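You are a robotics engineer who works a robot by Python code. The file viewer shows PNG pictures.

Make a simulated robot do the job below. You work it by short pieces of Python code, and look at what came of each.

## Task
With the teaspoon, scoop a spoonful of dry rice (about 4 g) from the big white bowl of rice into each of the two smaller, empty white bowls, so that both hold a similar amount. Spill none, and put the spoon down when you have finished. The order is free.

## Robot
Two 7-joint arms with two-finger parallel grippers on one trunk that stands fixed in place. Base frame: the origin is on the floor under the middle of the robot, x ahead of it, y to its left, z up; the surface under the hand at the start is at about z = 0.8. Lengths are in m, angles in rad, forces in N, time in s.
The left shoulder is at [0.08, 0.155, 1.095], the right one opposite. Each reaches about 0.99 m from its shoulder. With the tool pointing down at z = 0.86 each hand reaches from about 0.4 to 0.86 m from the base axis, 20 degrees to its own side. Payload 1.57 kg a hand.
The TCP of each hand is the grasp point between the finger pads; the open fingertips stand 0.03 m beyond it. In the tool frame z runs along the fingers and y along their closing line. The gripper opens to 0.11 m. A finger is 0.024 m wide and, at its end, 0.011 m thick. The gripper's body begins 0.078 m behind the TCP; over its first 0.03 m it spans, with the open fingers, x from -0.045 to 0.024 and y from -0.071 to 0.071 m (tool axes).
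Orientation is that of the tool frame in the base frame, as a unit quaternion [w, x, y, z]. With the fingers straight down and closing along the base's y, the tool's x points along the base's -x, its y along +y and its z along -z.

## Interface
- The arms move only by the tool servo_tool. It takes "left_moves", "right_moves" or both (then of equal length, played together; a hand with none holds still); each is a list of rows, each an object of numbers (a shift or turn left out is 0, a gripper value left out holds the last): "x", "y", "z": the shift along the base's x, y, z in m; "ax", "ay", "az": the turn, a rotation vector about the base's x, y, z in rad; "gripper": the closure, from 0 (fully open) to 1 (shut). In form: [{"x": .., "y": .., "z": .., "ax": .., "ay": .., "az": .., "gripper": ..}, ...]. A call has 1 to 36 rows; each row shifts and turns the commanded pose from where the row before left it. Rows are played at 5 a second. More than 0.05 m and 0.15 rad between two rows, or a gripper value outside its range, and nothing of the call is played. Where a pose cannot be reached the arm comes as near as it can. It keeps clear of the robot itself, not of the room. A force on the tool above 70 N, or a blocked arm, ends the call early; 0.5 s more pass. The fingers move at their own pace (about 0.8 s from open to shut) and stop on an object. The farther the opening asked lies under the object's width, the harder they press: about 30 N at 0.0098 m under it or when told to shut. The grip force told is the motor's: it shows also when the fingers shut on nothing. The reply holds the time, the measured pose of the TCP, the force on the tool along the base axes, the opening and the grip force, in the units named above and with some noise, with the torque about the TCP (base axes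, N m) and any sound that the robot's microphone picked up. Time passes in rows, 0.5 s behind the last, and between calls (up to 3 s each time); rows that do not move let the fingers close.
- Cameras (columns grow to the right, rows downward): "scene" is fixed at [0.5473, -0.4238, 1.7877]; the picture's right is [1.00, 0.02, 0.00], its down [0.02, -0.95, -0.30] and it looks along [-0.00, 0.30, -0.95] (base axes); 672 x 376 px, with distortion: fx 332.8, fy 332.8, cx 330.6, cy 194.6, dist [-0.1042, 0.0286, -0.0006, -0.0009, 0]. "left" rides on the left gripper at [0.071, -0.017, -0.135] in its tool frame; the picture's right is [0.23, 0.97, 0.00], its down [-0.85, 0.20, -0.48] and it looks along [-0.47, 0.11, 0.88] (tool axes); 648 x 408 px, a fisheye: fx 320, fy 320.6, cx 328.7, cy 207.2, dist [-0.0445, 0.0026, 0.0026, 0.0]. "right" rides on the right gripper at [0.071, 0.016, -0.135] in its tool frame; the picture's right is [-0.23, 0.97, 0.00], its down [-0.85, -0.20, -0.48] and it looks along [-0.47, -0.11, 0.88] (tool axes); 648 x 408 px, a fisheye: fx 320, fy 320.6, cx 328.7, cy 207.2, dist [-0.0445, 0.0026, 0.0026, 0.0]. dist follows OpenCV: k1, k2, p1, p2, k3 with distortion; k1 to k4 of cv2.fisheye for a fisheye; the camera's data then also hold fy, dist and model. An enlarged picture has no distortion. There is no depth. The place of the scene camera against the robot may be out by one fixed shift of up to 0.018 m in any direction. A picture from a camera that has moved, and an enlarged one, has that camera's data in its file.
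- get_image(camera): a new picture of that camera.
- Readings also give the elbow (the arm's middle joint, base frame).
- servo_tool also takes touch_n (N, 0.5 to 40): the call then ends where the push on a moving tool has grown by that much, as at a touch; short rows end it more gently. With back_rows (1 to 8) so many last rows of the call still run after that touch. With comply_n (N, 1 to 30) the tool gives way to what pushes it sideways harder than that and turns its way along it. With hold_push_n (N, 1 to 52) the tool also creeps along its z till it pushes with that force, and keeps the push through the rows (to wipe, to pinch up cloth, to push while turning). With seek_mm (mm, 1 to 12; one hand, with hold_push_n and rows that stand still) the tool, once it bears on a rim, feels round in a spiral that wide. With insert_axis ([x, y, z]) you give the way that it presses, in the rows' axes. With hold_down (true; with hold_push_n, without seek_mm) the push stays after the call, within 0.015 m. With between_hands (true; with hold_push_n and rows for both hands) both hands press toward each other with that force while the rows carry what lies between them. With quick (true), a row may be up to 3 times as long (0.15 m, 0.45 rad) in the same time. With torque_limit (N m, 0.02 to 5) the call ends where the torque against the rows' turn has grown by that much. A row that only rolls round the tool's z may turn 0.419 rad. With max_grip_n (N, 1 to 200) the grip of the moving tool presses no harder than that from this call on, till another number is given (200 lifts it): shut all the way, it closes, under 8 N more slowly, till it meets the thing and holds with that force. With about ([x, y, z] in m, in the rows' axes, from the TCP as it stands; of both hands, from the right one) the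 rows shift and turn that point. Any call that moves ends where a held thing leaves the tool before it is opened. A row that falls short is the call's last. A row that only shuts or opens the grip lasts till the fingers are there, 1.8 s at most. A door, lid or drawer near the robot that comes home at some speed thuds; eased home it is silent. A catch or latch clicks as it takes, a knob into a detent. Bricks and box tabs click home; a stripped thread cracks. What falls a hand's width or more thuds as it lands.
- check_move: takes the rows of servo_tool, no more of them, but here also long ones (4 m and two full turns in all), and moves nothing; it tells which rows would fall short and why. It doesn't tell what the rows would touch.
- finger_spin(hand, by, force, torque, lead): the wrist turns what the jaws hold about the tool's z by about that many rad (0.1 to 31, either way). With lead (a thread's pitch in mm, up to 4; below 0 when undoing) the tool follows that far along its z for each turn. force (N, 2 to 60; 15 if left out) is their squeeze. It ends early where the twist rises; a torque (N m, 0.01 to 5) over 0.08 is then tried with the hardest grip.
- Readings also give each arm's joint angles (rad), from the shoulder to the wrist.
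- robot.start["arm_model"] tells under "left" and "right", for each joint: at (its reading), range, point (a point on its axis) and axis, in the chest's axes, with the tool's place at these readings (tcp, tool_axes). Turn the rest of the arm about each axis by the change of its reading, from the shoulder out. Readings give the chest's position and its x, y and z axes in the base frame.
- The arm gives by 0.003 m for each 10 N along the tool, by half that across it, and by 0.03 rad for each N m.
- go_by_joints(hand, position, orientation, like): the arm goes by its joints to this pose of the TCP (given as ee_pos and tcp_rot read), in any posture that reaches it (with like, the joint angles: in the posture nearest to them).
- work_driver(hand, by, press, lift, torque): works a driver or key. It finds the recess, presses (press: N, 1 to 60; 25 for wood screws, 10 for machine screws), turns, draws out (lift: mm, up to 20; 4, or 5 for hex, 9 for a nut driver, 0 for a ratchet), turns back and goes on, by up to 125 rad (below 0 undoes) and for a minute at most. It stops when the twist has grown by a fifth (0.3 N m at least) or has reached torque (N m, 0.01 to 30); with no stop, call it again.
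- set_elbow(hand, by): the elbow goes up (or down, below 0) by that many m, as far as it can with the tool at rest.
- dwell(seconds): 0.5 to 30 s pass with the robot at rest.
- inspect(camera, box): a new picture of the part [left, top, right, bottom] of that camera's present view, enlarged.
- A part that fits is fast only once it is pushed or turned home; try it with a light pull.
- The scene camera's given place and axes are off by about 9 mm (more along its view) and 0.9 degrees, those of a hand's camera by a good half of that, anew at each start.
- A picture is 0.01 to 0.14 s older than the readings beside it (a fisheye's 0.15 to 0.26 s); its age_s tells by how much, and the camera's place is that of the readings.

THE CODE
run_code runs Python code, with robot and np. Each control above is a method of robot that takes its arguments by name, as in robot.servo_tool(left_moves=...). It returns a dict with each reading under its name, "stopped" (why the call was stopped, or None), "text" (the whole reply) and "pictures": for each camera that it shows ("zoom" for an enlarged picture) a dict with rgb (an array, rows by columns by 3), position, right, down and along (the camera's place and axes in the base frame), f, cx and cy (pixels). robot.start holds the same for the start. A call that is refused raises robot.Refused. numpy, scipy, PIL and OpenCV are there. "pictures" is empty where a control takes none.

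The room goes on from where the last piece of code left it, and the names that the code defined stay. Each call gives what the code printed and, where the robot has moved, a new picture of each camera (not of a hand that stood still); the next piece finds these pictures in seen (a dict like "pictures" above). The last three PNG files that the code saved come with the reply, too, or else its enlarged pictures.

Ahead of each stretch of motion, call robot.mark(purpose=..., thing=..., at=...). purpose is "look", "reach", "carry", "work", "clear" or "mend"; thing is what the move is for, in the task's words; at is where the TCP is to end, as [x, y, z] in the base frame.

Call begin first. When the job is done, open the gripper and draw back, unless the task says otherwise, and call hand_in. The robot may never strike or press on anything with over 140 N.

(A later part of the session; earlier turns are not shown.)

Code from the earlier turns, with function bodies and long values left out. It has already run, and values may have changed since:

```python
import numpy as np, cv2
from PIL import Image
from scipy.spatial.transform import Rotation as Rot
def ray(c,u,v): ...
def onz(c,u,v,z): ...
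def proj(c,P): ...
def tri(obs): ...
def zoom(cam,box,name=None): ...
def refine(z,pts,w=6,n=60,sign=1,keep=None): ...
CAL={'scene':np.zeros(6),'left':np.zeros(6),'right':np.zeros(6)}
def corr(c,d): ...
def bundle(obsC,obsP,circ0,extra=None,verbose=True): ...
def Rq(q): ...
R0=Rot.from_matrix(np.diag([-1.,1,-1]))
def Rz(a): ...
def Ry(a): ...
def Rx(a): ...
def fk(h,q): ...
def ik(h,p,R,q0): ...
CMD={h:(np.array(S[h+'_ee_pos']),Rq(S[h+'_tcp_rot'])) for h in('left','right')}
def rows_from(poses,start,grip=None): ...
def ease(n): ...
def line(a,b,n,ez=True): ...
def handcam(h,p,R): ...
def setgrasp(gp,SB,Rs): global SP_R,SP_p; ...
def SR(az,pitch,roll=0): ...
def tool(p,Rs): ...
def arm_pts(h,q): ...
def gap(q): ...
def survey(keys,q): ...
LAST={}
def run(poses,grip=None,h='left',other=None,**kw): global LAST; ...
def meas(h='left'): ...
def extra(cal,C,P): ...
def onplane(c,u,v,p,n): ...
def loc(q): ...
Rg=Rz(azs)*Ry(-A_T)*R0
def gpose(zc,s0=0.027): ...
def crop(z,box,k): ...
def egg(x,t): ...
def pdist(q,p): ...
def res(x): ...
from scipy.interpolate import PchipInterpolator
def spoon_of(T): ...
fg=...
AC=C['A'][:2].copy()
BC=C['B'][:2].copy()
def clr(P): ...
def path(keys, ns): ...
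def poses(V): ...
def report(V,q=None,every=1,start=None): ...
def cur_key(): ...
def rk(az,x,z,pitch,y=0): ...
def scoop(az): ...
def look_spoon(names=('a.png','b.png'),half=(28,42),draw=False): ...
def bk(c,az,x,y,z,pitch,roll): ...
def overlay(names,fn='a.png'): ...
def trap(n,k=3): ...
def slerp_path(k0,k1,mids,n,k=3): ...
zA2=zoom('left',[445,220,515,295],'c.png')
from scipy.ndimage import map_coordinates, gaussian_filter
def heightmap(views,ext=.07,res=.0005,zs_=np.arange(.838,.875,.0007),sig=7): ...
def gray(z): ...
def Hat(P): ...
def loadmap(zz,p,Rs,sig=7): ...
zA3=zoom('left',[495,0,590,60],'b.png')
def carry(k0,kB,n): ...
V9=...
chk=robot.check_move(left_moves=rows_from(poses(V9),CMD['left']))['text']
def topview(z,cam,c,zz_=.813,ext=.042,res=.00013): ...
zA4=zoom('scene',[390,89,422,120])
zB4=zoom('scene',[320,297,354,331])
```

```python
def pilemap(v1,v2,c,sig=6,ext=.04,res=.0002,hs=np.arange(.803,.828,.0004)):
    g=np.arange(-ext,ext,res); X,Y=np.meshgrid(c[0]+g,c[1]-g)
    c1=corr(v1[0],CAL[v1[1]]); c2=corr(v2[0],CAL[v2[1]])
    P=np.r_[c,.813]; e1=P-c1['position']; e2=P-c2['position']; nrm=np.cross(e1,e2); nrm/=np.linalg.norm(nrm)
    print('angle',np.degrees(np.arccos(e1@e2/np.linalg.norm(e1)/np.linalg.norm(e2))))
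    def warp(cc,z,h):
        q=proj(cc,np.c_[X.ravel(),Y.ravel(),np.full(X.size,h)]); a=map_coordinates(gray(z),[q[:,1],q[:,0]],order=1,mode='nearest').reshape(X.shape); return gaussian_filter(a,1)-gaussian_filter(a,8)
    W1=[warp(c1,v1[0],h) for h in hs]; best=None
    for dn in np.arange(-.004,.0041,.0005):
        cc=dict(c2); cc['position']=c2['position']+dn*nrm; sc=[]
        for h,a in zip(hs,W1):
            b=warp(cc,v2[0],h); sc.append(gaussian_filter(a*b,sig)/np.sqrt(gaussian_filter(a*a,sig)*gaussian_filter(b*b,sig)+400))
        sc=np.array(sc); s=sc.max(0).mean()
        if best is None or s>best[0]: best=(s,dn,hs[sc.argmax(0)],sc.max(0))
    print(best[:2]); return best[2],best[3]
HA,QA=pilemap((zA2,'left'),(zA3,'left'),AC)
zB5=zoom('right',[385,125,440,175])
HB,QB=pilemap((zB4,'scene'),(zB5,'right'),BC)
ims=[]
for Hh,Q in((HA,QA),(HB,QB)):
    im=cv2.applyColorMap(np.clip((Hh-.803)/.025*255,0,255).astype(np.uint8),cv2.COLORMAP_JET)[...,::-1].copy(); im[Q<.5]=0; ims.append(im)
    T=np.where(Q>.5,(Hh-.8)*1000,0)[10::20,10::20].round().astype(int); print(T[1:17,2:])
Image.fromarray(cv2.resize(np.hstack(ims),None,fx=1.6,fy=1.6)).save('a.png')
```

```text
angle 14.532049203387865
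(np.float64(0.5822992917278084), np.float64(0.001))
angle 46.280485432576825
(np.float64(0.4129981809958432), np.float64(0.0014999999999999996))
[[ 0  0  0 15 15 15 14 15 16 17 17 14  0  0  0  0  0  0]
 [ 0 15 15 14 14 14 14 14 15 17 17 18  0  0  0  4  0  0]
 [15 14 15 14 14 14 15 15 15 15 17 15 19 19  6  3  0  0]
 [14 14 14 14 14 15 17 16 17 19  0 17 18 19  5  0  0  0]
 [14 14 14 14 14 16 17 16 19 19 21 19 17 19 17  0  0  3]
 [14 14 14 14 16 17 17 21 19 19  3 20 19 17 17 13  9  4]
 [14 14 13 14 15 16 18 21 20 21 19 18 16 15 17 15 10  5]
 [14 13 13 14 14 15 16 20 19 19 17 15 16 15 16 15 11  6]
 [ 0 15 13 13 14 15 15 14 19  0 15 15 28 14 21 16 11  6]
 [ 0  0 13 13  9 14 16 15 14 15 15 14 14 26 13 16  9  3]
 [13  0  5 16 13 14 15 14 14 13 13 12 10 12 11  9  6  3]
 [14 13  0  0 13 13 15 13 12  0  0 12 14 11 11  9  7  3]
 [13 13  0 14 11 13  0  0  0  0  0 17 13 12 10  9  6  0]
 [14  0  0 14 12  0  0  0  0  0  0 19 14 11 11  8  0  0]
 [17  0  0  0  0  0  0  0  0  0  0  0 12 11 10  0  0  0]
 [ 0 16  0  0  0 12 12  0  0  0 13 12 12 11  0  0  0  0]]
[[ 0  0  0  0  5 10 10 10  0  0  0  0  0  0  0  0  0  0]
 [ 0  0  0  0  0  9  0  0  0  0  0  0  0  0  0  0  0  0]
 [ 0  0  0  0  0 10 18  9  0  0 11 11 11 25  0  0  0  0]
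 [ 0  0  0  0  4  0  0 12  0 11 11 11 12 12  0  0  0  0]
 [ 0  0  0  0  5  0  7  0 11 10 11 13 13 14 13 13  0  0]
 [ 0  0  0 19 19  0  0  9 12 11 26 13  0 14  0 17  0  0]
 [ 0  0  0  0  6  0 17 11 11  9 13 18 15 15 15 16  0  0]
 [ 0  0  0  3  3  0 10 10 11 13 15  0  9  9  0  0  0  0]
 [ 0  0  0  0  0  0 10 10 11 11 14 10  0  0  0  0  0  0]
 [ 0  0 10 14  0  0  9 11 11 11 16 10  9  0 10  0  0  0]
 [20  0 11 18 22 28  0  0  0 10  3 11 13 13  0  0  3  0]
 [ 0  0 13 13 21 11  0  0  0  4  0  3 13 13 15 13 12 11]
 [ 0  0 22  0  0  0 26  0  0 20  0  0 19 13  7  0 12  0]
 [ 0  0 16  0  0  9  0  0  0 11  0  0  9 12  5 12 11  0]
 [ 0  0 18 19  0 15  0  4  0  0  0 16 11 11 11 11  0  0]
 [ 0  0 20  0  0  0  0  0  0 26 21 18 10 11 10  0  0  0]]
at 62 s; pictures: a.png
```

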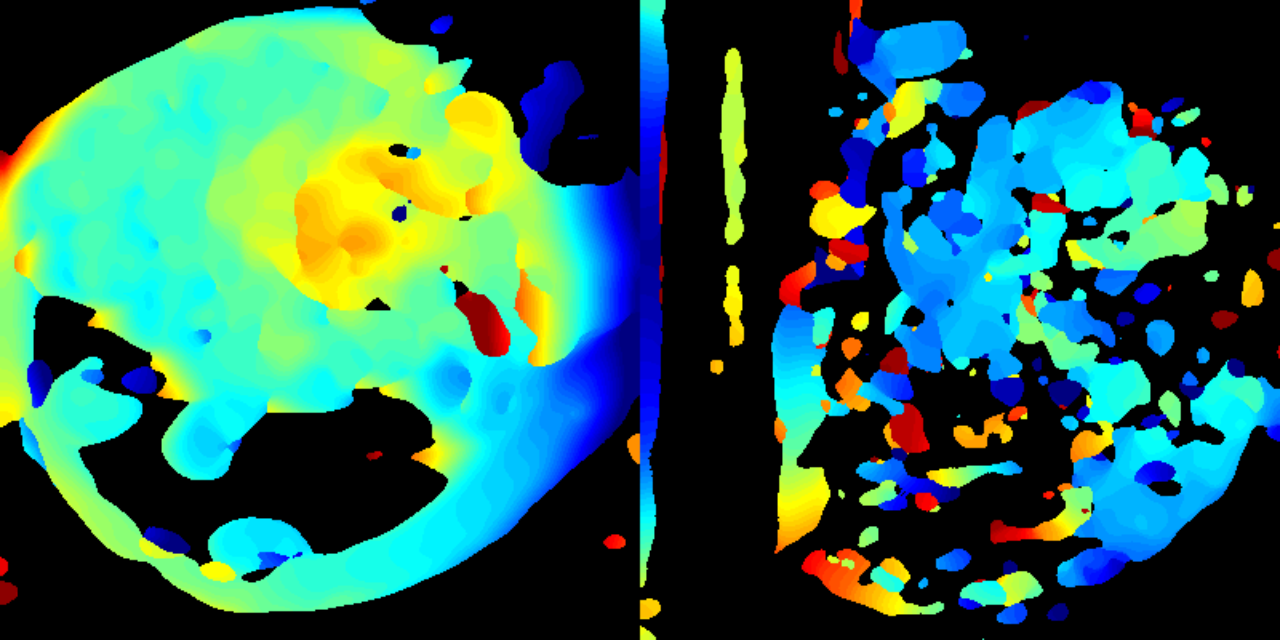

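```python
PR,rR=arm_pts('right',np.array(LAST['right_joint angles'])); rR[32:40]=.07
k0=cur_key()
pS,RS=spoon_of((np.array([.4899,-.0857,.8311+.008]),Rg)); k1=np.r_[pS,RS.as_euler('ZYX',degrees=True)]; print(k1)
V10=slerp_path(k0,k1,[(.13,[.560,-.500,.888]),(.27,[.563,-.455,.915]),(.55,[.570,-.290,.915]),(.8,[.575,-.150,.875]),(.92,[.5758,-.112,.84])],22,k=4)
q=report(V10)
chk=robot.check_move(left_moves=rows_from(poses(V10),CMD['left']))['text']; print(chk)
```

```text
[  0.5759  -0.1084   0.8183 -14.0425   1.7074   0.0336]
0 [ 0.559 -0.508  0.851] [  5.  63. -73.] sp (0.0196, 'B') fg (0.0425, 'B') bd (0.0599, 'B') step 0.003 0.017 q4,6 [1.37 0.16] e0.000 gap 0.166
1 [ 0.559 -0.508  0.859] [  6.  62. -70.] sp (0.0278, 'B') fg (0.0478, 'B') bd (0.0669, 'B') step 0.008 0.041 q4,6 [1.36 0.19] e0.000 gap 0.164
2 [ 0.56  -0.506  0.871] [  7.  59. -66.] sp (0.04, 'B') fg (0.0562, 'B') bd (0.0787, 'B') step 0.011 0.066 q4,6 [1.34 0.25] e0.000 gap 0.161
3 [ 0.56  -0.501  0.885] [  9.  56. -61.] sp (0.0513, 'B') fg (0.0661, 'mug2') bd (0.0946, 'B') step 0.013 0.090 q4,6 [1.33 0.31] e0.000 gap 0.157
4 [ 0.561 -0.491  0.899] [  9.  52. -56.] sp (0.0531, 'B') fg (0.0757, 'B') bd (0.1123, 'B') step 0.014 0.098 q4,6 [1.32 0.38] e0.000 gap 0.155
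5 [ 0.562 -0.472  0.911] [ 10.  49. -52.] sp (0.0427, 'B') fg (0.0831, 'B') bd (0.1341, 'B') step 0.020 0.098 q4,6 [1.35 0.44] e0.000 gap 0.156
6 [ 0.563 -0.45   0.915] [  9.  45. -48.] sp (0.0313, 'B') fg (0.0826, 'B') bd (0.1508, 'B') step 0.021 0.098 q4,6 [1.38 0.48] e0.000 gap 0.158
7 [ 0.565 -0.423  0.915] [  9.  41. -44.] sp (0.0315, 'B') fg (0.0815, 'B') bd (0.1664, 'jug') step 0.027 0.098 q4,6 [1.44 0.5 ] e0.000 gap 0.161
8 [ 0.566 -0.39   0.915] [  8.  37. -40.] sp (0.0466, 'B') fg (0.0898, 'B') bd (0.1657, 'jug') step 0.032 0.098 q4,6 [1.51 0.51] e0.000 gap 0.164
9 [ 0.567 -0.355  0.915] [  7.  34. -37.] sp (0.0743, 'B') fg (0.1037, 'B') bd (0.1664, 'jug') step 0.035 0.098 q4,6 [1.59 0.52] e0.000 gap 0.169
10 [ 0.569 -0.32   0.915] [  6.  30. -33.] sp (0.102, 'table') fg (0.1231, 'B') bd (0.1694, 'jug') step 0.036 0.098 q4,6 [1.66 0.52] e0.000 gap 0.171
11 [ 0.57  -0.287  0.915] [  4.  26. -30.] sp (0.1033, 'table') fg (0.1334, 'table') bd (0.1746, 'jug') step 0.034 0.098 q4,6 [1.73 0.52] e0.000 gap 0.173
12 [ 0.571 -0.255  0.912] [  3.  23. -27.] sp (0.1004, 'table') fg (0.1266, 'table') bd (0.1702, 'R') step 0.034 0.098 q4,6 [1.81 0.5 ] e0.000 gap 0.174
13 [ 0.573 -0.222  0.904] [  1.  20. -23.] sp (0.0929, 'table') fg (0.1155, 'table') bd (0.1528, 'R') step 0.037 0.098 q4,6 [1.88 0.47] e0.000 gap 0.175
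14 [ 0.574 -0.19   0.893] [ -1.  16. -20.] sp (0.0825, 'table') fg (0.1007, 'table') bd (0.1368, 'R') step 0.037 0.098 q4,6 [1.96 0.42] e0.000 gap 0.176
15 [ 0.575 -0.162  0.881] [ -3.  13. -16.] sp (0.0709, 'table') fg (0.0843, 'table') bd (0.1235, 'R') step 0.034 0.098 q4,6 [2.02 0.37] e0.000 gap 0.176
16 [ 0.575 -0.139  0.869] [ -5.  10. -12.] sp (0.058, 'table') fg (0.0676, 'table') bd (0.1127, 'R') step 0.030 0.098 q4,6 [2.08 0.3 ] e0.000 gap 0.174
17 [ 0.576 -0.12   0.852] [-8.  7. -9.] sp (0.0412, 'table') fg (0.0474, 'table') bd (0.1011, 'R') step 0.031 0.098 q4,6 [2.14 0.21] e0.000 gap 0.172
18 [ 0.576 -0.111  0.837] [-10.   5.  -5.] sp (0.0261, 'table') fg (0.0293, 'table') bd (0.0929, 'R') step 0.022 0.090 q4,6 [2.17 0.13] e0.000 gap 0.166
19 [ 0.576 -0.109  0.827] [-12.   3.  -2.] sp (0.016, 'table') fg (0.0172, 'table') bd (0.0887, 'R') step 0.013 0.066 q4,6 [2.19 0.07] e0.000 gap 0.158
20 [ 0.576 -0.108  0.821] [-14.   2.  -1.] sp (0.0098, 'table') fg (0.0098, 'table') bd (0.0865, 'R') step 0.008 0.041 q4,6 [2.2  0.03] e0.000 gap 0.153
21 [ 0.576 -0.108  0.818] [-14.   2.   0.] sp (0.0073, 'table') fg (0.0069, 'table') bd (0.0857, 'R') step 0.003 0.017 q4,6 [2.2  0.02] e0.000 gap 0.15
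every row is in reach
at 62 s; pictures: scene
```

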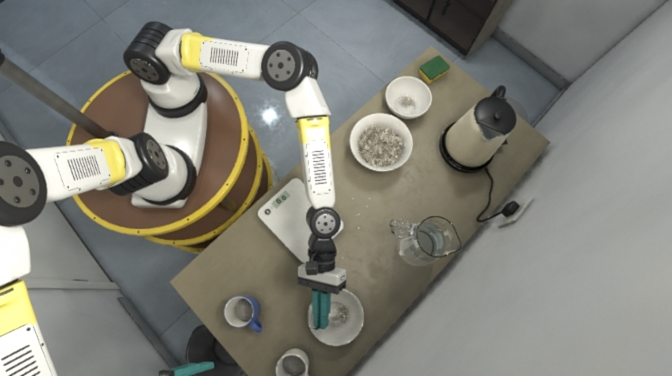

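```python
robot.mark(purpose='carry',thing='teaspoon back to its place on the table',at=[.4899,-.0857,.8315])
r=run(poses(V10))
zA4=zoom('scene',[390,89,422,120]); zB4=zoom('scene',[320,297,354,331])
Image.fromarray(np.hstack([topview(zA4,'scene',AC),topview(zB4,'scene',BC)])).save('a.png')
zB5=zoom('right',[385,125,440,175],'b.png')
zoom('scene',[295,160,385,235],'c.png');
```

```text
time_s: 66.6
left_ee_pos: [0.4891, -0.0838, 0.8421]
left_tcp_rot: [0.156, 0.121, 0.98, -0.023]
left_wrist_force: [0.3, 0.4, -0.2]
left_ft_torque: [0.02, 0.01, 0.03]
left_width: 0.0071
left_grasp_force: 29.9
left_joint angles: [-0.867, 0.733, -0.356, 2.227, -0.407, 0.0, 0.759]
left_elbow: [0.2769, -0.0107, 1.3914]
right_ee_pos: [0.2983, -0.6422, 1.1214]
right_tcp_rot: [0.215, -0.042, 0.976, 0.01]
right_wrist_force: [-0.1, -0.3, 0.8]
right_ft_torque: [-0.04, 0.0, 0.03]
right_width: 0.1099
right_grasp_force: 0.0
right_joint angles: [1.162, 0.202, -0.192, 1.632, 0.483, 1.138, -1.635]
right_elbow: [0.118, -0.322, 1.4506]
left joints allow a turn about the tool's z of: [6.109, -5.411]
chest position: [0.0825, -0.0015, 1.0947]
chest axes: [[1.0, 0.0001, -0.0023], [-0.0001, 1.0, 0.0018], [0.0023, -0.0018, 1.0]]
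err [-0.0008  0.0019  0.003 ] [-0.4417 -0.0344  0.0343]
at 67 s; pictures: scene, left, a.png, b.png, c.png
```

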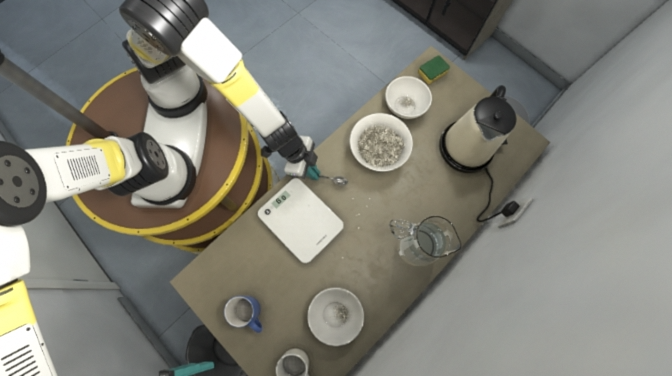

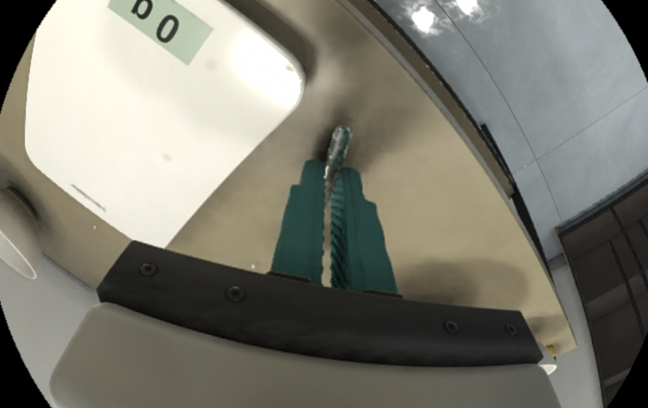

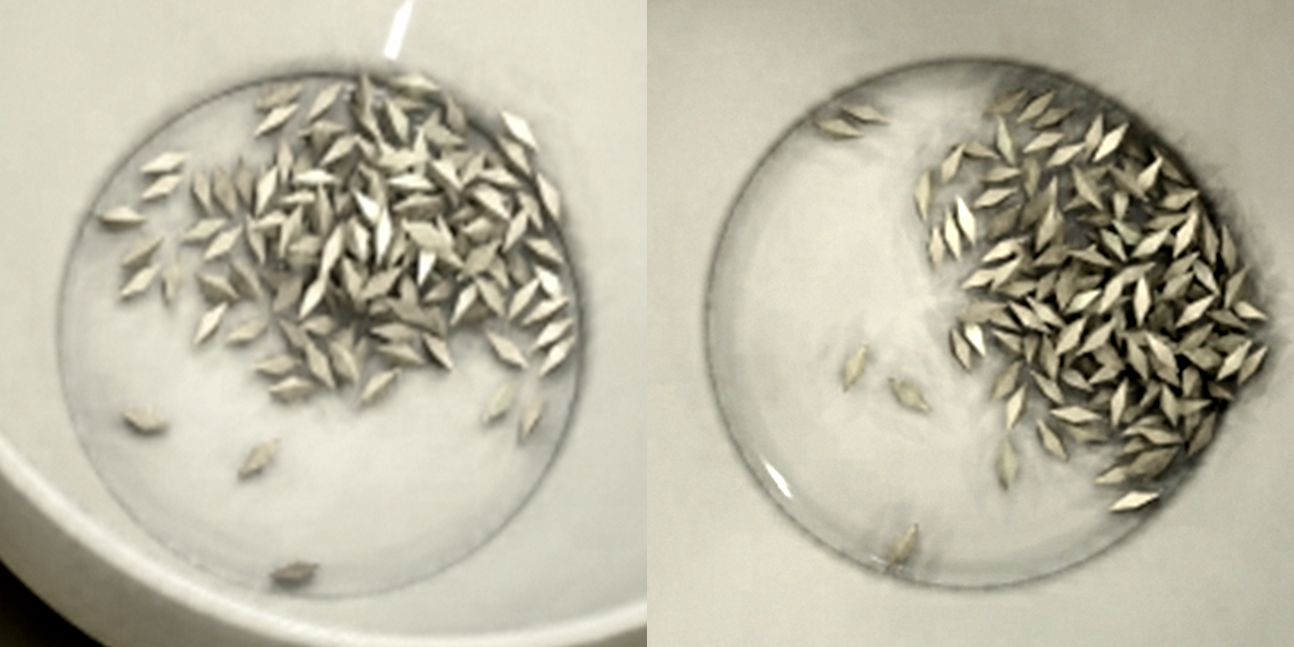

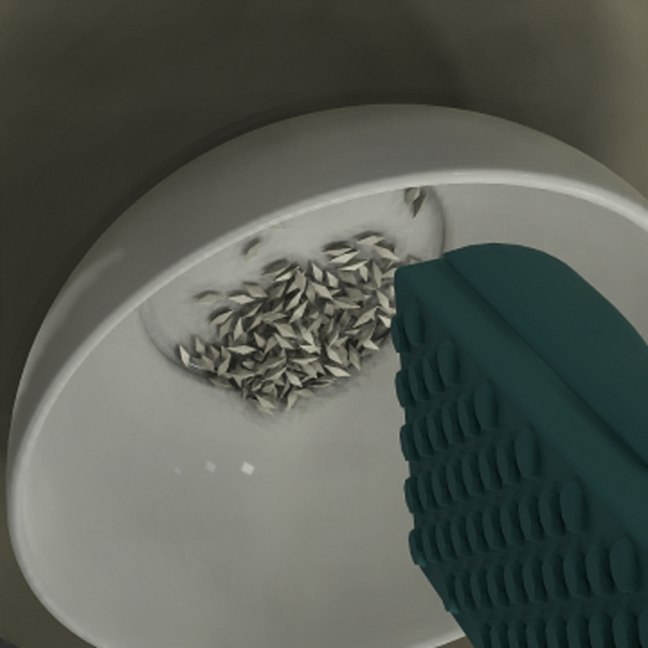

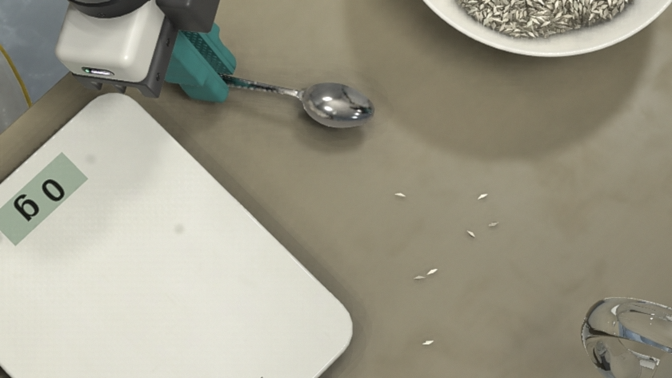

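```python
p,R=CMD['left']
steps=np.cumsum([.003,.003,.0015]+[.001]*6)
r=run([(p+[0,0,-s],R) for s in steps],touch_n=1.5)
m=meas(); print('corner',m[0]+m[1].apply([.012,0,.03]))
if m[0][2]<0.834:
    CMD['left']=(np.r_[p[:2],m[0][2]-.0005],R)
    robot.mark(purpose='clear',thing='teaspoon',at=m[0].tolist())
    r=run([CMD['left']],grip=0.76)
zg1=zoom('scene',[345,188,385,234],'a.png'); zg2=zoom('scene',[325,240,370,270],'b.png')
print({a:b for a,b in zg1.items() if a in('f','cx','cy')})
```

```text
time_s: 68.5
left_ee_pos: [0.4884, -0.0849, 0.833]
left_tcp_rot: [0.156, 0.121, 0.98, -0.023]
left_wrist_force: [-0.3, 0.1, -0.8]
left_ft_torque: [0.02, 0.01, 0.01]
left_width: 0.0071
left_grasp_force: 30.1
left_joint angles: [-0.873, 0.759, -0.361, 2.224, -0.398, -0.023, 0.761]
left_elbow: [0.2802, -0.0191, 1.3891]
right_ee_pos: [0.2983, -0.6422, 1.1214]
right_tcp_rot: [0.215, -0.042, 0.976, 0.01]
right_wrist_force: [0.5, -0.7, -0.2]
right_ft_torque: [-0.03, -0.01, -0.04]
right_width: 0.1099
right_grasp_force: 0.0
right_joint angles: [1.162, 0.202, -0.192, 1.632, 0.483, 1.138, -1.635]
right_elbow: [0.118, -0.322, 1.4506]
left joints allow a turn about the tool's z of: [4.887, -5.411]
chest position: [0.0825, -0.0015, 1.0947]
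chest axes: [[1.0, 0.0, -0.0023], [0.0, 1.0, 0.0018], [0.0023, -0.0018, 1.0]]
stopped in row 7 (left hand): the force on the tool changed by as much as was asked; the commanded pose now lies on the row's line, as far along as the tool got
err [-0.0015  0.0008  0.0074] [-0.4417 -0.0344  0.0343]
corner [ 0.4863 -0.0846  0.8008]
time_s: 69.5
left_ee_pos: [0.4879, -0.0854, 0.8329]
left_tcp_rot: [0.156, 0.121, 0.98, -0.023]
left_wrist_force: [0.1, -0.5, -0.4]
left_mean force: [-0.01, -0.02, 0.25]
left_ft_torque: [-0.01, -0.01, 0.0]
left_width: 0.0263
left_grasp_force: 0.0
left_joint angles: [-0.874, 0.759, -0.36, 2.224, -0.396, -0.021, 0.763]
left_elbow: [0.2808, -0.0198, 1.3854]
right_ee_pos: [0.2983, -0.6422, 1.1214]
right_tcp_rot: [0.215, -0.042, 0.976, 0.01]
right_wrist_force: [0.7, 0.6, -0.5]
right_mean force: [-0.28, -0.15, -0.33]
right_ft_torque: [0.0, 0.03, 0.0]
right_width: 0.1099
right_grasp_force: 0.1
right_joint angles: [1.162, 0.202, -0.192, 1.632, 0.483, 1.138, -1.635]
right_elbow: [0.118, -0.322, 1.4506]
left joints allow a turn about the tool's z of: [4.887, -5.411]
chest position: [0.0825, -0.0015, 1.0947]
chest axes: [[1.0, 0.0, -0.0023], [0.0, 1.0, 0.0018], [0.0023, -0.0018, 1.0]]
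err [-0.002   0.0003  0.0004] [-0.4417 -0.0344  0.0343]
{'f': 2718.6, 'cx': 53.7, 'cy': 54.3}
at 69 s; pictures: scene, left, a.png, b.png
```

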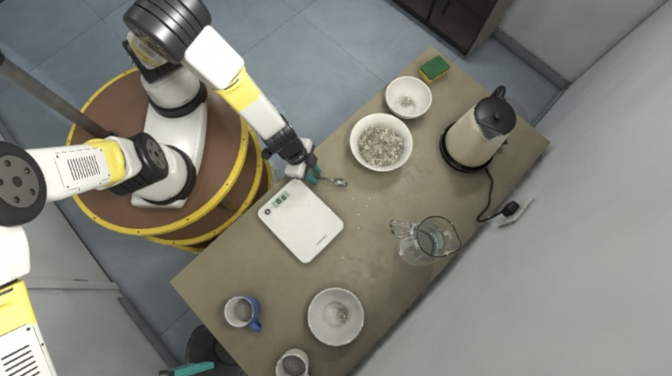

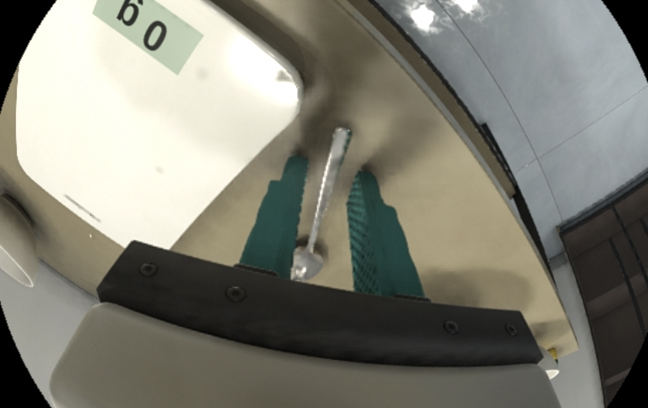

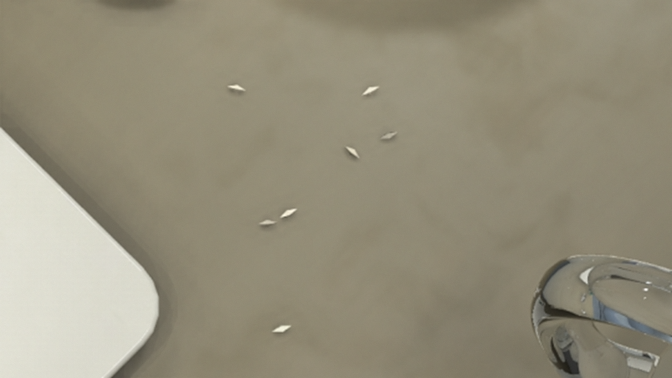

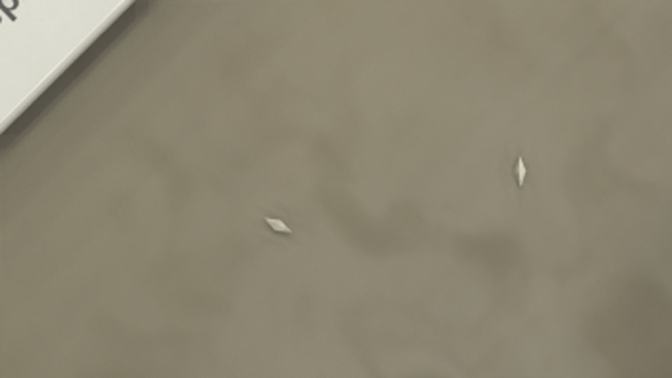

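```python
c1=corr(zg1,CAL['scene']); c2=corr(zg2,CAL['scene'])
GR=np.array([onz(c1,u,v,.8015) for u,v in[(236,89),(371,91),(389,136),(351,152),(288,213),(267,223),(281,329)]]+[onz(c2,u,v,.8015) for u,v in[(520,172),(277,226)]])
print(GR)
def group(idx,yaws):
    best=None
    for yaw in yaws:
        L=Rz(yaw).inv().apply(GR[idx]); w=np.ptp(L[:,0])
        if best is None or w<best[0]: best=(w,yaw,Rz(yaw).apply((L.min(0)+L.max(0))/2),np.ptp(L[:,1]),L-(L.min(0)+L.max(0))/2)
    return best
w,yaw,cen,span,L=group([1,2,3,4,5],np.arange(-60,-20,1.)); print(w,yaw,cen,span,L)
def curve(a,b,mids,n,k=3,turn=(0,1)):
    s=trap(n,k); wv=(b[1]*a[1].inv()).as_rotvec()
    f=PchipInterpolator([0]+[m[0] for m in mids]+[1],np.array([a[0]]+[m[1] for m in mids]+[b[0]]))
    def u(x): x=np.clip((x-turn[0])/(turn[1]-turn[0]),0,1); return x*x*(3-2*x)
    return [(f(x),Rot.from_rotvec(wv*u(x))*a[1]) for x in s],s
T1=(np.r_[cen[:2],.845],Rz(yaw)*R0); p=CMD['left'][0]
pl,s=curve(CMD['left'],T1,[(.22,p+[0,0,.035]),(.6,np.r_[(p[:2]+cen[:2])/2+[.01,-.005],.885]),(.85,np.r_[cen[:2]+[-.008,.005],.865])],13,turn=(.15,1))
g_open=1-(span+.018)/.11
gr=[.76 if x<.3 else .76+(g_open-.76)*min(1,(x-.3)/.45) for x in s]
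robot.mark(purpose='mend',thing='fallen grains of rice on the table',at=T1[0].tolist())
r=run(pl,grip=gr)
zl5=zoom('left',[200,90,460,260],'a.png'); zoom('scene',[300,160,400,240],'b.png');
```

```text
[[ 0.6122 -0.159   0.8015]
 [ 0.6632 -0.1595  0.8015]
 [ 0.6696 -0.177   0.8015]
 [ 0.6551 -0.1833  0.8015]
 [ 0.6311 -0.2068  0.8015]
 [ 0.6232 -0.2107  0.8015]
 [ 0.6278 -0.2506  0.8015]
 [ 0.6386 -0.3273  0.8015]
 [ 0.5808 -0.3403  0.8015]]
0.015760440240660034 -38.0 [ 0.6494 -0.1899  0.8015] 0.06497783438219495 [[-0.0079  0.0325  0.    ]
 [ 0.0079  0.0226  0.    ]
 [ 0.0004  0.0088  0.    ]
 [-0.004  -0.0246  0.    ]
 [-0.0079 -0.0325  0.    ]]
time_s: 72.6
left_ee_pos: [0.6474, -0.1919, 0.8433]
left_tcp_rot: [0.001, 0.325, 0.946, -0.002]
left_wrist_force: [-0.5, -0.1, -0.2]
left_ft_torque: [0.02, -0.02, -0.03]
left_width: 0.083
left_grasp_force: 0.1
left_joint angles: [-0.452, 1.124, 0.169, 1.166, -0.353, 0.965, 0.086]
left_elbow: [0.4084, 0.0104, 1.2549]
right_ee_pos: [0.2982, -0.6423, 1.1214]
right_tcp_rot: [0.215, -0.042, 0.976, 0.01]
right_wrist_force: [-0.2, 0.1, 0.2]
right_ft_torque: [0.02, -0.01, -0.03]
right_width: 0.1099
right_grasp_force: 0.1
right_joint angles: [1.164, 0.202, -0.192, 1.632, 0.485, 1.138, -1.637]
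right_elbow: [0.118, -0.322, 1.4506]
left joints allow a turn about the tool's z of: [3.316, -3.491]
chest position: [0.0829, -0.0014, 1.0941]
chest axes: [[1.0, 0.0, -0.0029], [0.0, 1.0, 0.0019], [0.0029, -0.0019, 1.0]]
err [-0.002  -0.002  -0.0017] [-0.2539 -0.0337  0.0795]
at 73 s; pictures: scene, left, a.png, b.png
```

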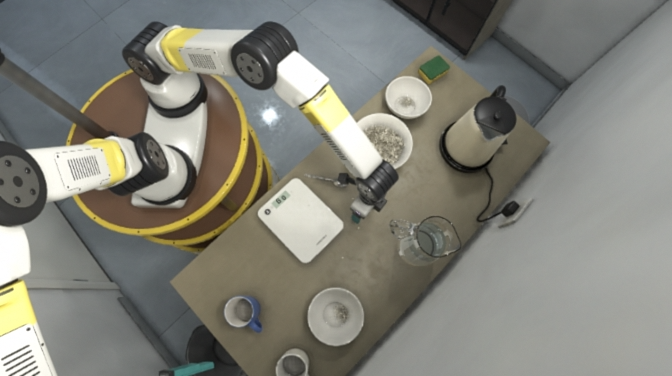

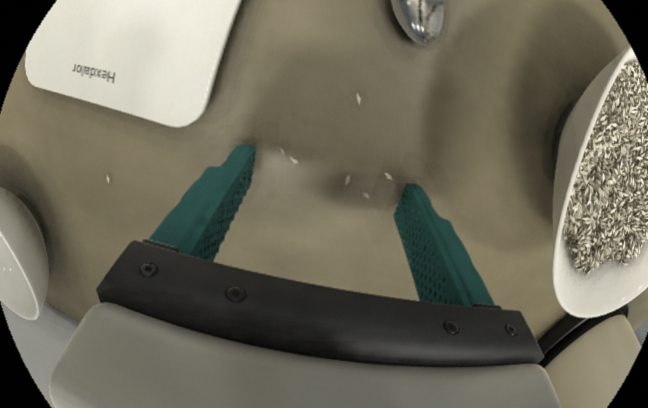

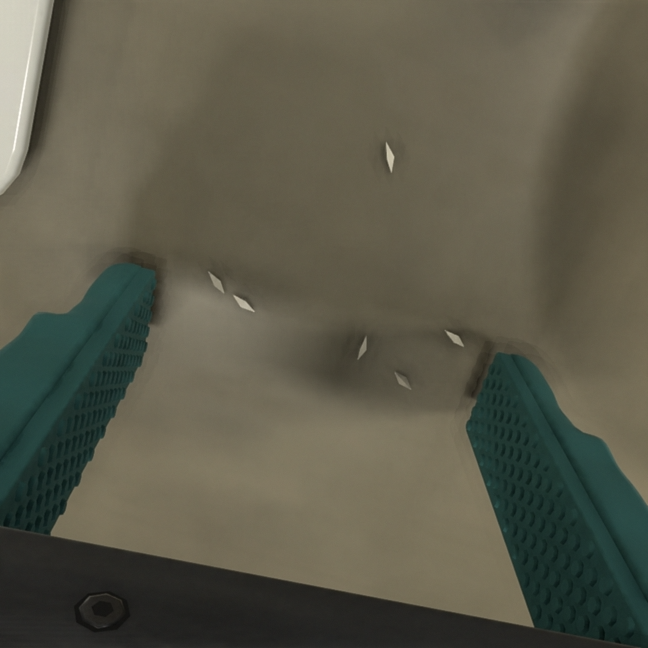

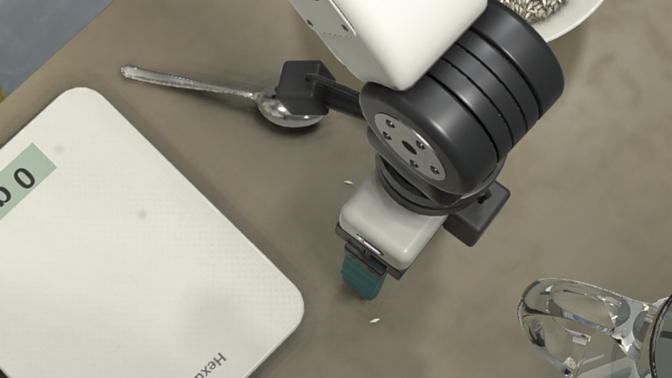

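```python
def intool(z,pts,zz_=.8015):
    m=meas(); c=corr(z,CAL['left']); P=np.array([onz(c,u,v,zz_) for u,v in pts]); return P,m[1].inv().apply(P-m[0])
P,L=intool(zl5,[(390,157),(454,338),(402,380),(362,347),(244,303),(216,282)]); print(P); print(L)
m=meas(); w=LAST['left_width']/2
print(proj(corr(zl5,CAL['left']),m[0]+m[1].apply([[.012,w,.03],[-.012,w,.03],[.012,-w,.03]])),'seen (497,352),(466,427),(156,270)')
```

```text
[[ 0.6117 -0.1597  0.8015]
 [ 0.6615 -0.1606  0.8015]
 [ 0.6678 -0.1777  0.8015]
 [ 0.6542 -0.1841  0.8015]
 [ 0.6304 -0.2075  0.8015]
 [ 0.6224 -0.2115  0.8015]]
[[ 0.0481  0.0036  0.0416]
 [ 0.0082  0.0335  0.0417]
 [-0.0072  0.0238  0.0417]
 [-0.0004  0.0105  0.0418]
 [ 0.004  -0.0227  0.0419]
 [ 0.0078 -0.0307  0.0419]]
[[496.8384 350.1554]
 [464.2426 430.0012]
 [167.6019 271.0647]] seen (497,352),(466,427),(156,270)
at 73 s; pictures: none, as the robot has not moved
```

```python
def touchdown(dxy=(0,0),gap=.0135,grip=None):
    p,R=CMD['left']; steps=[]; z=0
    while z<gap+.004:
        z+=float(np.clip((gap-.002-z)*.5,.001,.005)); steps.append(z)
    P=[(p+np.r_[np.array(dxy)*min(1,s/(gap*.6)),-s],R) for s in steps]
    off=meas()[0][2]-p[2]
    r=run(P,touch_n=1.5,grip=grip)
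    CMD['left']=(np.r_[P[-1][0][:2],meas()[0][2]-off],R) if r['stopped'] else P[-1]
    return r
r=touchdown(dxy=(m[1].apply([.0004,.0014,0]))[:2])
```

```text
time_s: 74.9
left_ee_pos: [0.6473, -0.1894, 0.8302]
left_tcp_rot: [0.001, 0.325, 0.946, -0.001]
left_wrist_force: [-0.8, -0.8, 0.3]
left_ft_torque: [-0.04, 0.0, -0.01]
left_width: 0.083
left_grasp_force: 0.2
left_joint angles: [-0.447, 1.141, 0.164, 1.169, -0.354, 0.942, 0.086]
left_elbow: [0.4137, 0.011, 1.2451]
right_ee_pos: [0.2983, -0.6422, 1.1214]
right_tcp_rot: [0.215, -0.042, 0.976, 0.01]
right_wrist_force: [-0.2, 0.2, -0.2]
right_ft_torque: [0.0, 0.01, 0.01]
right_width: 0.1099
right_grasp_force: 0.0
right_joint angles: [1.164, 0.202, -0.192, 1.632, 0.485, 1.138, -1.637]
right_elbow: [0.118, -0.322, 1.4506]
left joints allow a turn about the tool's z of: [3.316, -3.491]
chest position: [0.0829, -0.0014, 1.0941]
chest axes: [[1.0, 0.0, -0.0029], [0.0, 1.0, 0.0018], [0.0029, -0.0018, 1.0]]
stopped in row 9 (left hand): the force on the tool changed by as much as was asked; the commanded pose now lies on the row's line, as far along as the tool got
err [-0.0027 -0.0008  0.0031] [-0.1456 -0.071   0.0795]
at 75 s; pictures: scene, left
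```

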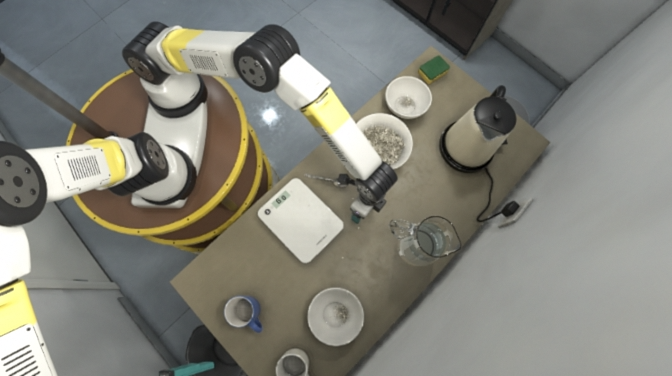

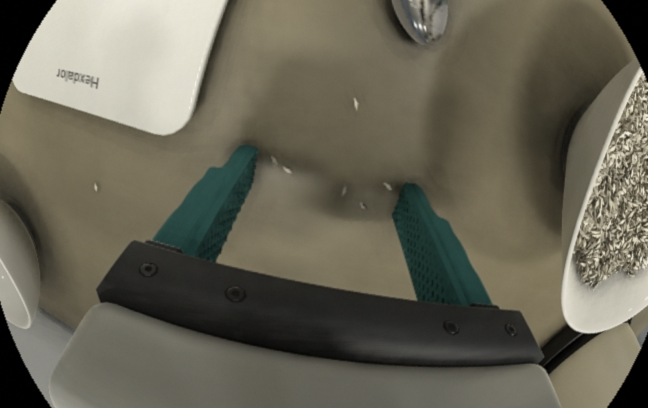

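```python
ws=np.linspace(.083,.012,7)[1:]
r=run([CMD['left']]*6,grip=1-ws/.11)
zl6=zoom('left',[275,130,395,250],'a.png')
```

```text
time_s: 77.7
left_ee_pos: [0.6473, -0.1896, 0.8303]
left_tcp_rot: [0.001, 0.324, 0.946, -0.002]
left_wrist_force: [0.0, -0.4, -0.2]
left_mean force: [0.0, 0.05, -0.04]
left_ft_torque: [0.0, -0.02, 0.02]
left_width: 0.0119
left_grasp_force: 0.1
left_joint angles: [-0.447, 1.141, 0.166, 1.169, -0.353, 0.942, 0.084]
left_elbow: [0.4137, 0.011, 1.2451]
right_ee_pos: [0.2983, -0.6422, 1.1214]
right_tcp_rot: [0.215, -0.042, 0.976, 0.01]
right_wrist_force: [-0.2, 0.1, 0.3]
right_mean force: [0.09, 0.12, -0.01]
right_ft_torque: [-0.02, 0.04, 0.01]
right_width: 0.1099
right_grasp_force: 0.0
right_joint angles: [1.164, 0.202, -0.192, 1.632, 0.485, 1.138, -1.637]
right_elbow: [0.118, -0.322, 1.4506]
left joints allow a turn about the tool's z of: [3.316, -3.491]
chest position: [0.083, -0.0014, 1.0941]
chest axes: [[1.0, 0.0, -0.0029], [0.0, 1.0, 0.0018], [0.0029, -0.0018, 1.0]]
err [-0.0027 -0.001  -0.0016] [-0.254  -0.0337  0.1879]
at 78 s; pictures: scene, left, a.png
```

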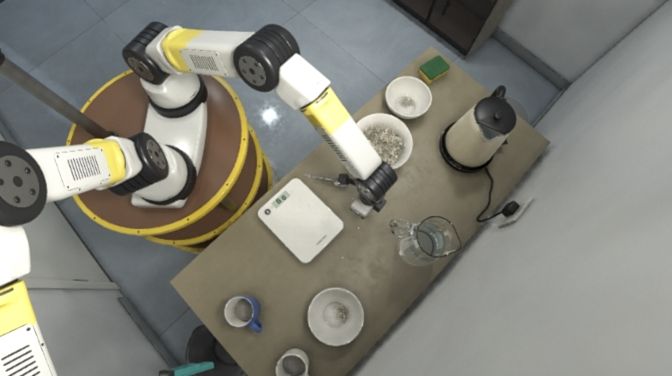

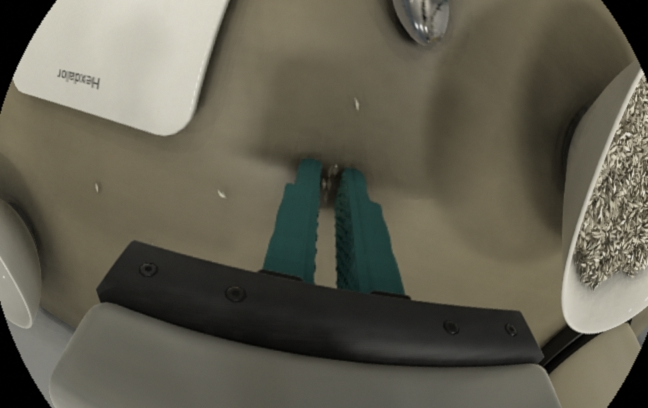

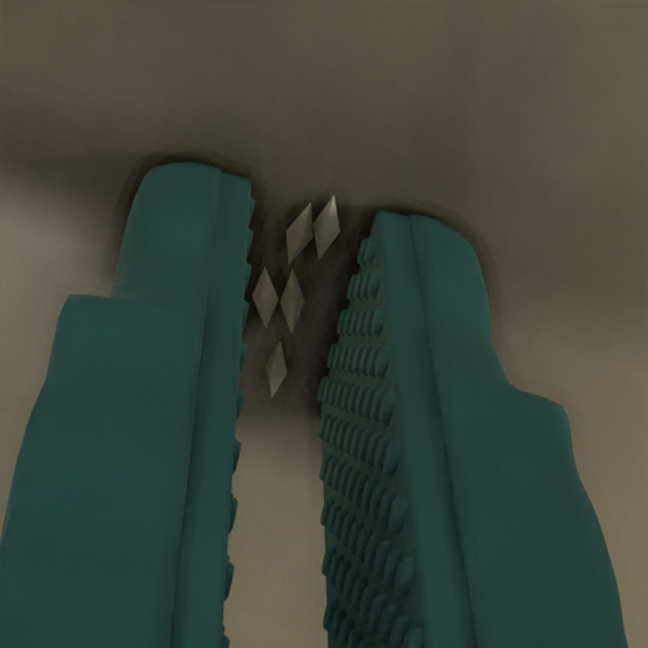

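```python
P,L=intool(zl6,[(300,232),(328,226),(265,298),(292,300),(277,368)]); print(L)
m=meas(); w=LAST['left_width']/2
print(proj(corr(zl6,CAL['left']),m[0]+m[1].apply([[.012,w,.03],[-.012,w,.03],[.012,-w,.03]])),'seen (376,211),(319,398),(251,179)')
```

```text
[[ 0.0088 -0.0012  0.0288]
 [ 0.0102  0.0015  0.0288]
 [ 0.0006 -0.0029  0.0288]
 [ 0.0011 -0.0001  0.0288]
 [-0.0072  0.0003  0.0288]]
[[373.7945 215.365 ]
 [316.4999 412.1279]
 [262.4343 189.0892]] seen (376,211),(319,398),(251,179)
at 78 s; pictures: none, as the robot has not moved
```

```python
p,R=CMD['left']; p2=p+R.apply([.0028,0,0])
r=run([(p2,R)]*5,grip=1-np.array([.012,.0088,.0056,.0023,.0023])/.11)
zl7=zoom('left',[275,130,395,250])
r=run([(p2+[0,0,s],R) for s in(.003,.010,.020)])
zl8=zoom('left',[275,130,395,250])
Image.fromarray(np.hstack([zl7['rgb'],zl8['rgb']])).save('a.png')
```

```text
time_s: 79.6
left_ee_pos: [0.6461, -0.1875, 0.8294]
left_tcp_rot: [-0.001, 0.325, 0.946, -0.003]
left_wrist_force: [0.5, 0.5, 0.5]
left_mean force: [-0.04, -0.15, 0.24]
left_ft_torque: [0.01, 0.01, 0.01]
left_width: 0.0023
left_grasp_force: 0.5
left_joint angles: [-0.447, 1.134, 0.164, 1.183, -0.354, 0.939, 0.086]
left_elbow: [0.4128, 0.0128, 1.2525]
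right_ee_pos: [0.2983, -0.6422, 1.1214]
right_tcp_rot: [0.215, -0.042, 0.976, 0.01]
right_wrist_force: [0.5, 0.5, -0.9]
right_mean force: [-0.13, 0.09, -0.05]
right_ft_torque: [0.03, 0.01, 0.0]
right_width: 0.1099
right_grasp_force: 0.0
right_joint angles: [1.164, 0.202, -0.192, 1.632, 0.485, 1.138, -1.637]
right_elbow: [0.118, -0.322, 1.4506]
left joints allow a turn about the tool's z of: [3.491, -3.491]
chest position: [0.0829, -0.0014, 1.0941]
chest axes: [[1.0, 0.0, -0.0029], [0.0, 1.0, 0.0018], [0.0029, -0.0018, 1.0]]
err [-0.0017 -0.0006 -0.0025] [-0.2877  0.2202  0.0795]
time_s: 81.0
left_ee_pos: [0.6446, -0.1871, 0.8506]
left_tcp_rot: [0.0, 0.325, 0.946, -0.002]
left_wrist_force: [-0.5, -0.2, 0.5]
left_ft_torque: [0.03, 0.01, 0.01]
left_width: 0.0023
left_grasp_force: 0.4
left_joint angles: [-0.449, 1.105, 0.169, 1.185, -0.347, 0.967, 0.082]
left_elbow: [0.4089, 0.0153, 1.2588]
right_ee_pos: [0.2982, -0.6422, 1.1214]
right_tcp_rot: [0.215, -0.042, 0.976, 0.01]
right_wrist_force: [0.5, -0.2, 0.7]
right_ft_torque: [0.03, -0.01, -0.02]
right_width: 0.1099
right_grasp_force: 0.1
right_joint angles: [1.164, 0.202, -0.192, 1.632, 0.485, 1.138, -1.637]
right_elbow: [0.118, -0.322, 1.4506]
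left joints allow a turn about the tool's z of: [3.491, -3.491]
chest position: [0.0829, -0.0014, 1.0942]
chest axes: [[1.0, 0.0, -0.0028], [0.0, 1.0, 0.0018], [0.0028, -0.0018, 1.0]]
err [-0.0032 -0.0002 -0.0013] [-0.2166  0.0746  0.0795]
at 81 s; pictures: scene, left, a.png
```

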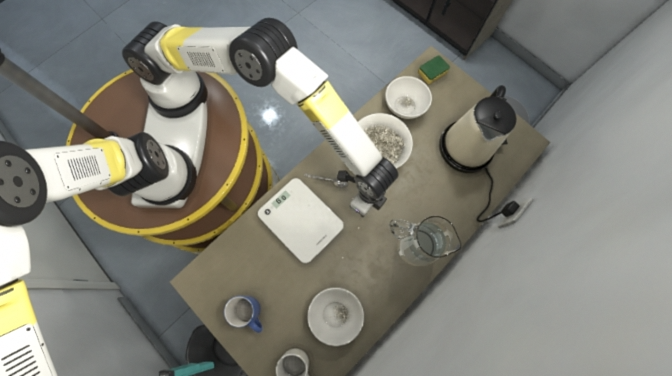

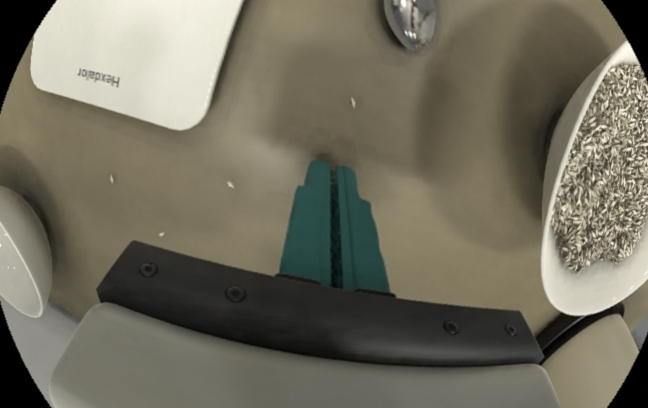

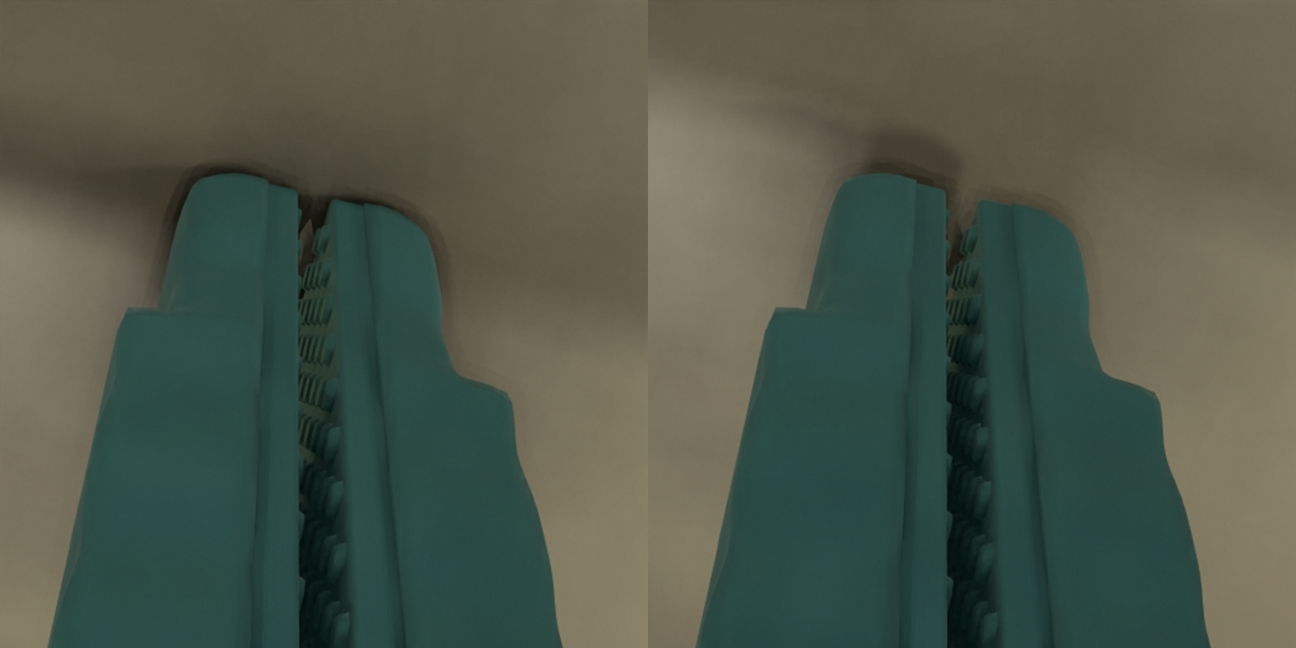

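```python
DROP=np.array([.680,-.040,.915])
def to_bowl(yaw,n):
    p=CMD['left'][0]; dxy=DROP[:2]-p[:2]; Ld=np.linalg.norm(dxy); u=dxy/Ld
    a=np.r_[DROP[:2]-u*.095,.935]; b=np.r_[DROP[:2]-u*.035,.942]
    l1=np.linalg.norm(a-p); tot=l1+.06+.05
    pl,s=curve(CMD['left'],(DROP,Rz(yaw)*R0),[(l1/tot,a),((l1+.06)/tot,b)],n)
    print('clear',min(clr(T[0]+T[1].apply(fg)) for T in pl[2:]),'step',max(np.linalg.norm([r['x'],r['y'],r['z']]) for r in rows_from(pl,CMD['left'])))
    return pl
pl=to_bowl(-15,11)
robot.mark(purpose='mend',thing='fallen grains back into the big bowl of rice',at=DROP.tolist())
r=run(pl)
zl7=zoom('left',[275,130,395,250])
r=run([CMD['left']],grip=1-.02/.11)
zl8=zoom('left',[275,130,395,250])
Image.fromarray(np.hstack([zl7['rgb'],zl8['rgb']])).save('a.png')
zoom('scene',[320,170,400,270],'b.png');
```

```text
clear (0.0238, 'R') step 0.027485959182580476
time_s: 84.4
left_ee_pos: [0.6768, -0.042, 0.9134]
left_tcp_rot: [0.0, 0.13, 0.992, -0.002]
left_wrist_force: [0.8, 0.1, -0.6]
left_ft_torque: [0.01, -0.01, 0.0]
left_width: 0.0023
left_grasp_force: 0.0
left_joint angles: [-0.281, 0.894, 0.079, 1.342, -0.253, 0.969, 0.223]
left_elbow: [0.3952, 0.0958, 1.3254]
right_ee_pos: [0.2983, -0.6422, 1.1213]
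right_tcp_rot: [0.215, -0.042, 0.976, 0.01]
right_wrist_force: [-0.5, 0.0, 0.6]
right_ft_torque: [-0.01, -0.03, -0.02]
right_width: 0.1099
right_grasp_force: 0.0
right_joint angles: [1.164, 0.204, -0.192, 1.632, 0.485, 1.14, -1.637]
right_elbow: [0.118, -0.322, 1.4506]
left joints allow a turn about the tool's z of: [3.665, -3.491]
chest position: [0.083, -0.001, 1.0941]
chest axes: [[1.0, 0.0, -0.0029], [0.0, 1.0, 0.0015], [0.0029, -0.0015, 1.0]]
err [-0.0032 -0.002  -0.0016] [-0.2271  0.0299  0.0681]
time_s: 85.7
left_ee_pos: [0.6769, -0.0423, 0.9136]
left_tcp_rot: [-0.001, 0.13, 0.992, -0.002]
left_wrist_force: [0.2, -1.6, -0.6]
left_mean force: [-0.09, -0.08, 0.17]
left_ft_torque: [0.02, 0.02, -0.01]
left_width: 0.0201
left_grasp_force: 0.0
left_joint angles: [-0.283, 0.895, 0.079, 1.34, -0.253, 0.972, 0.223]
left_elbow: [0.3952, 0.0958, 1.3254]
right_ee_pos: [0.2983, -0.6422, 1.1214]
right_tcp_rot: [0.215, -0.042, 0.976, 0.01]
right_wrist_force: [-0.6, -0.1, 1.2]
right_mean force: [-0.27, -0.22, -0.23]
right_ft_torque: [0.0, 0.03, 0.01]
right_width: 0.1099
right_grasp_force: 0.0
right_joint angles: [1.164, 0.204, -0.192, 1.632, 0.485, 1.14, -1.637]
right_elbow: [0.118, -0.322, 1.4506]
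left joints allow a turn about the tool's z of: [3.665, -3.491]
chest position: [0.083, -0.001, 1.0941]
chest axes: [[1.0, 0.0, -0.0029], [0.0, 1.0, 0.0015], [0.0029, -0.0015, 1.0]]
err [-0.0031 -0.0023 -0.0014] [-0.2122  0.1435  0.0681]
at 86 s; pictures: scene, left, a.png, b.png
```

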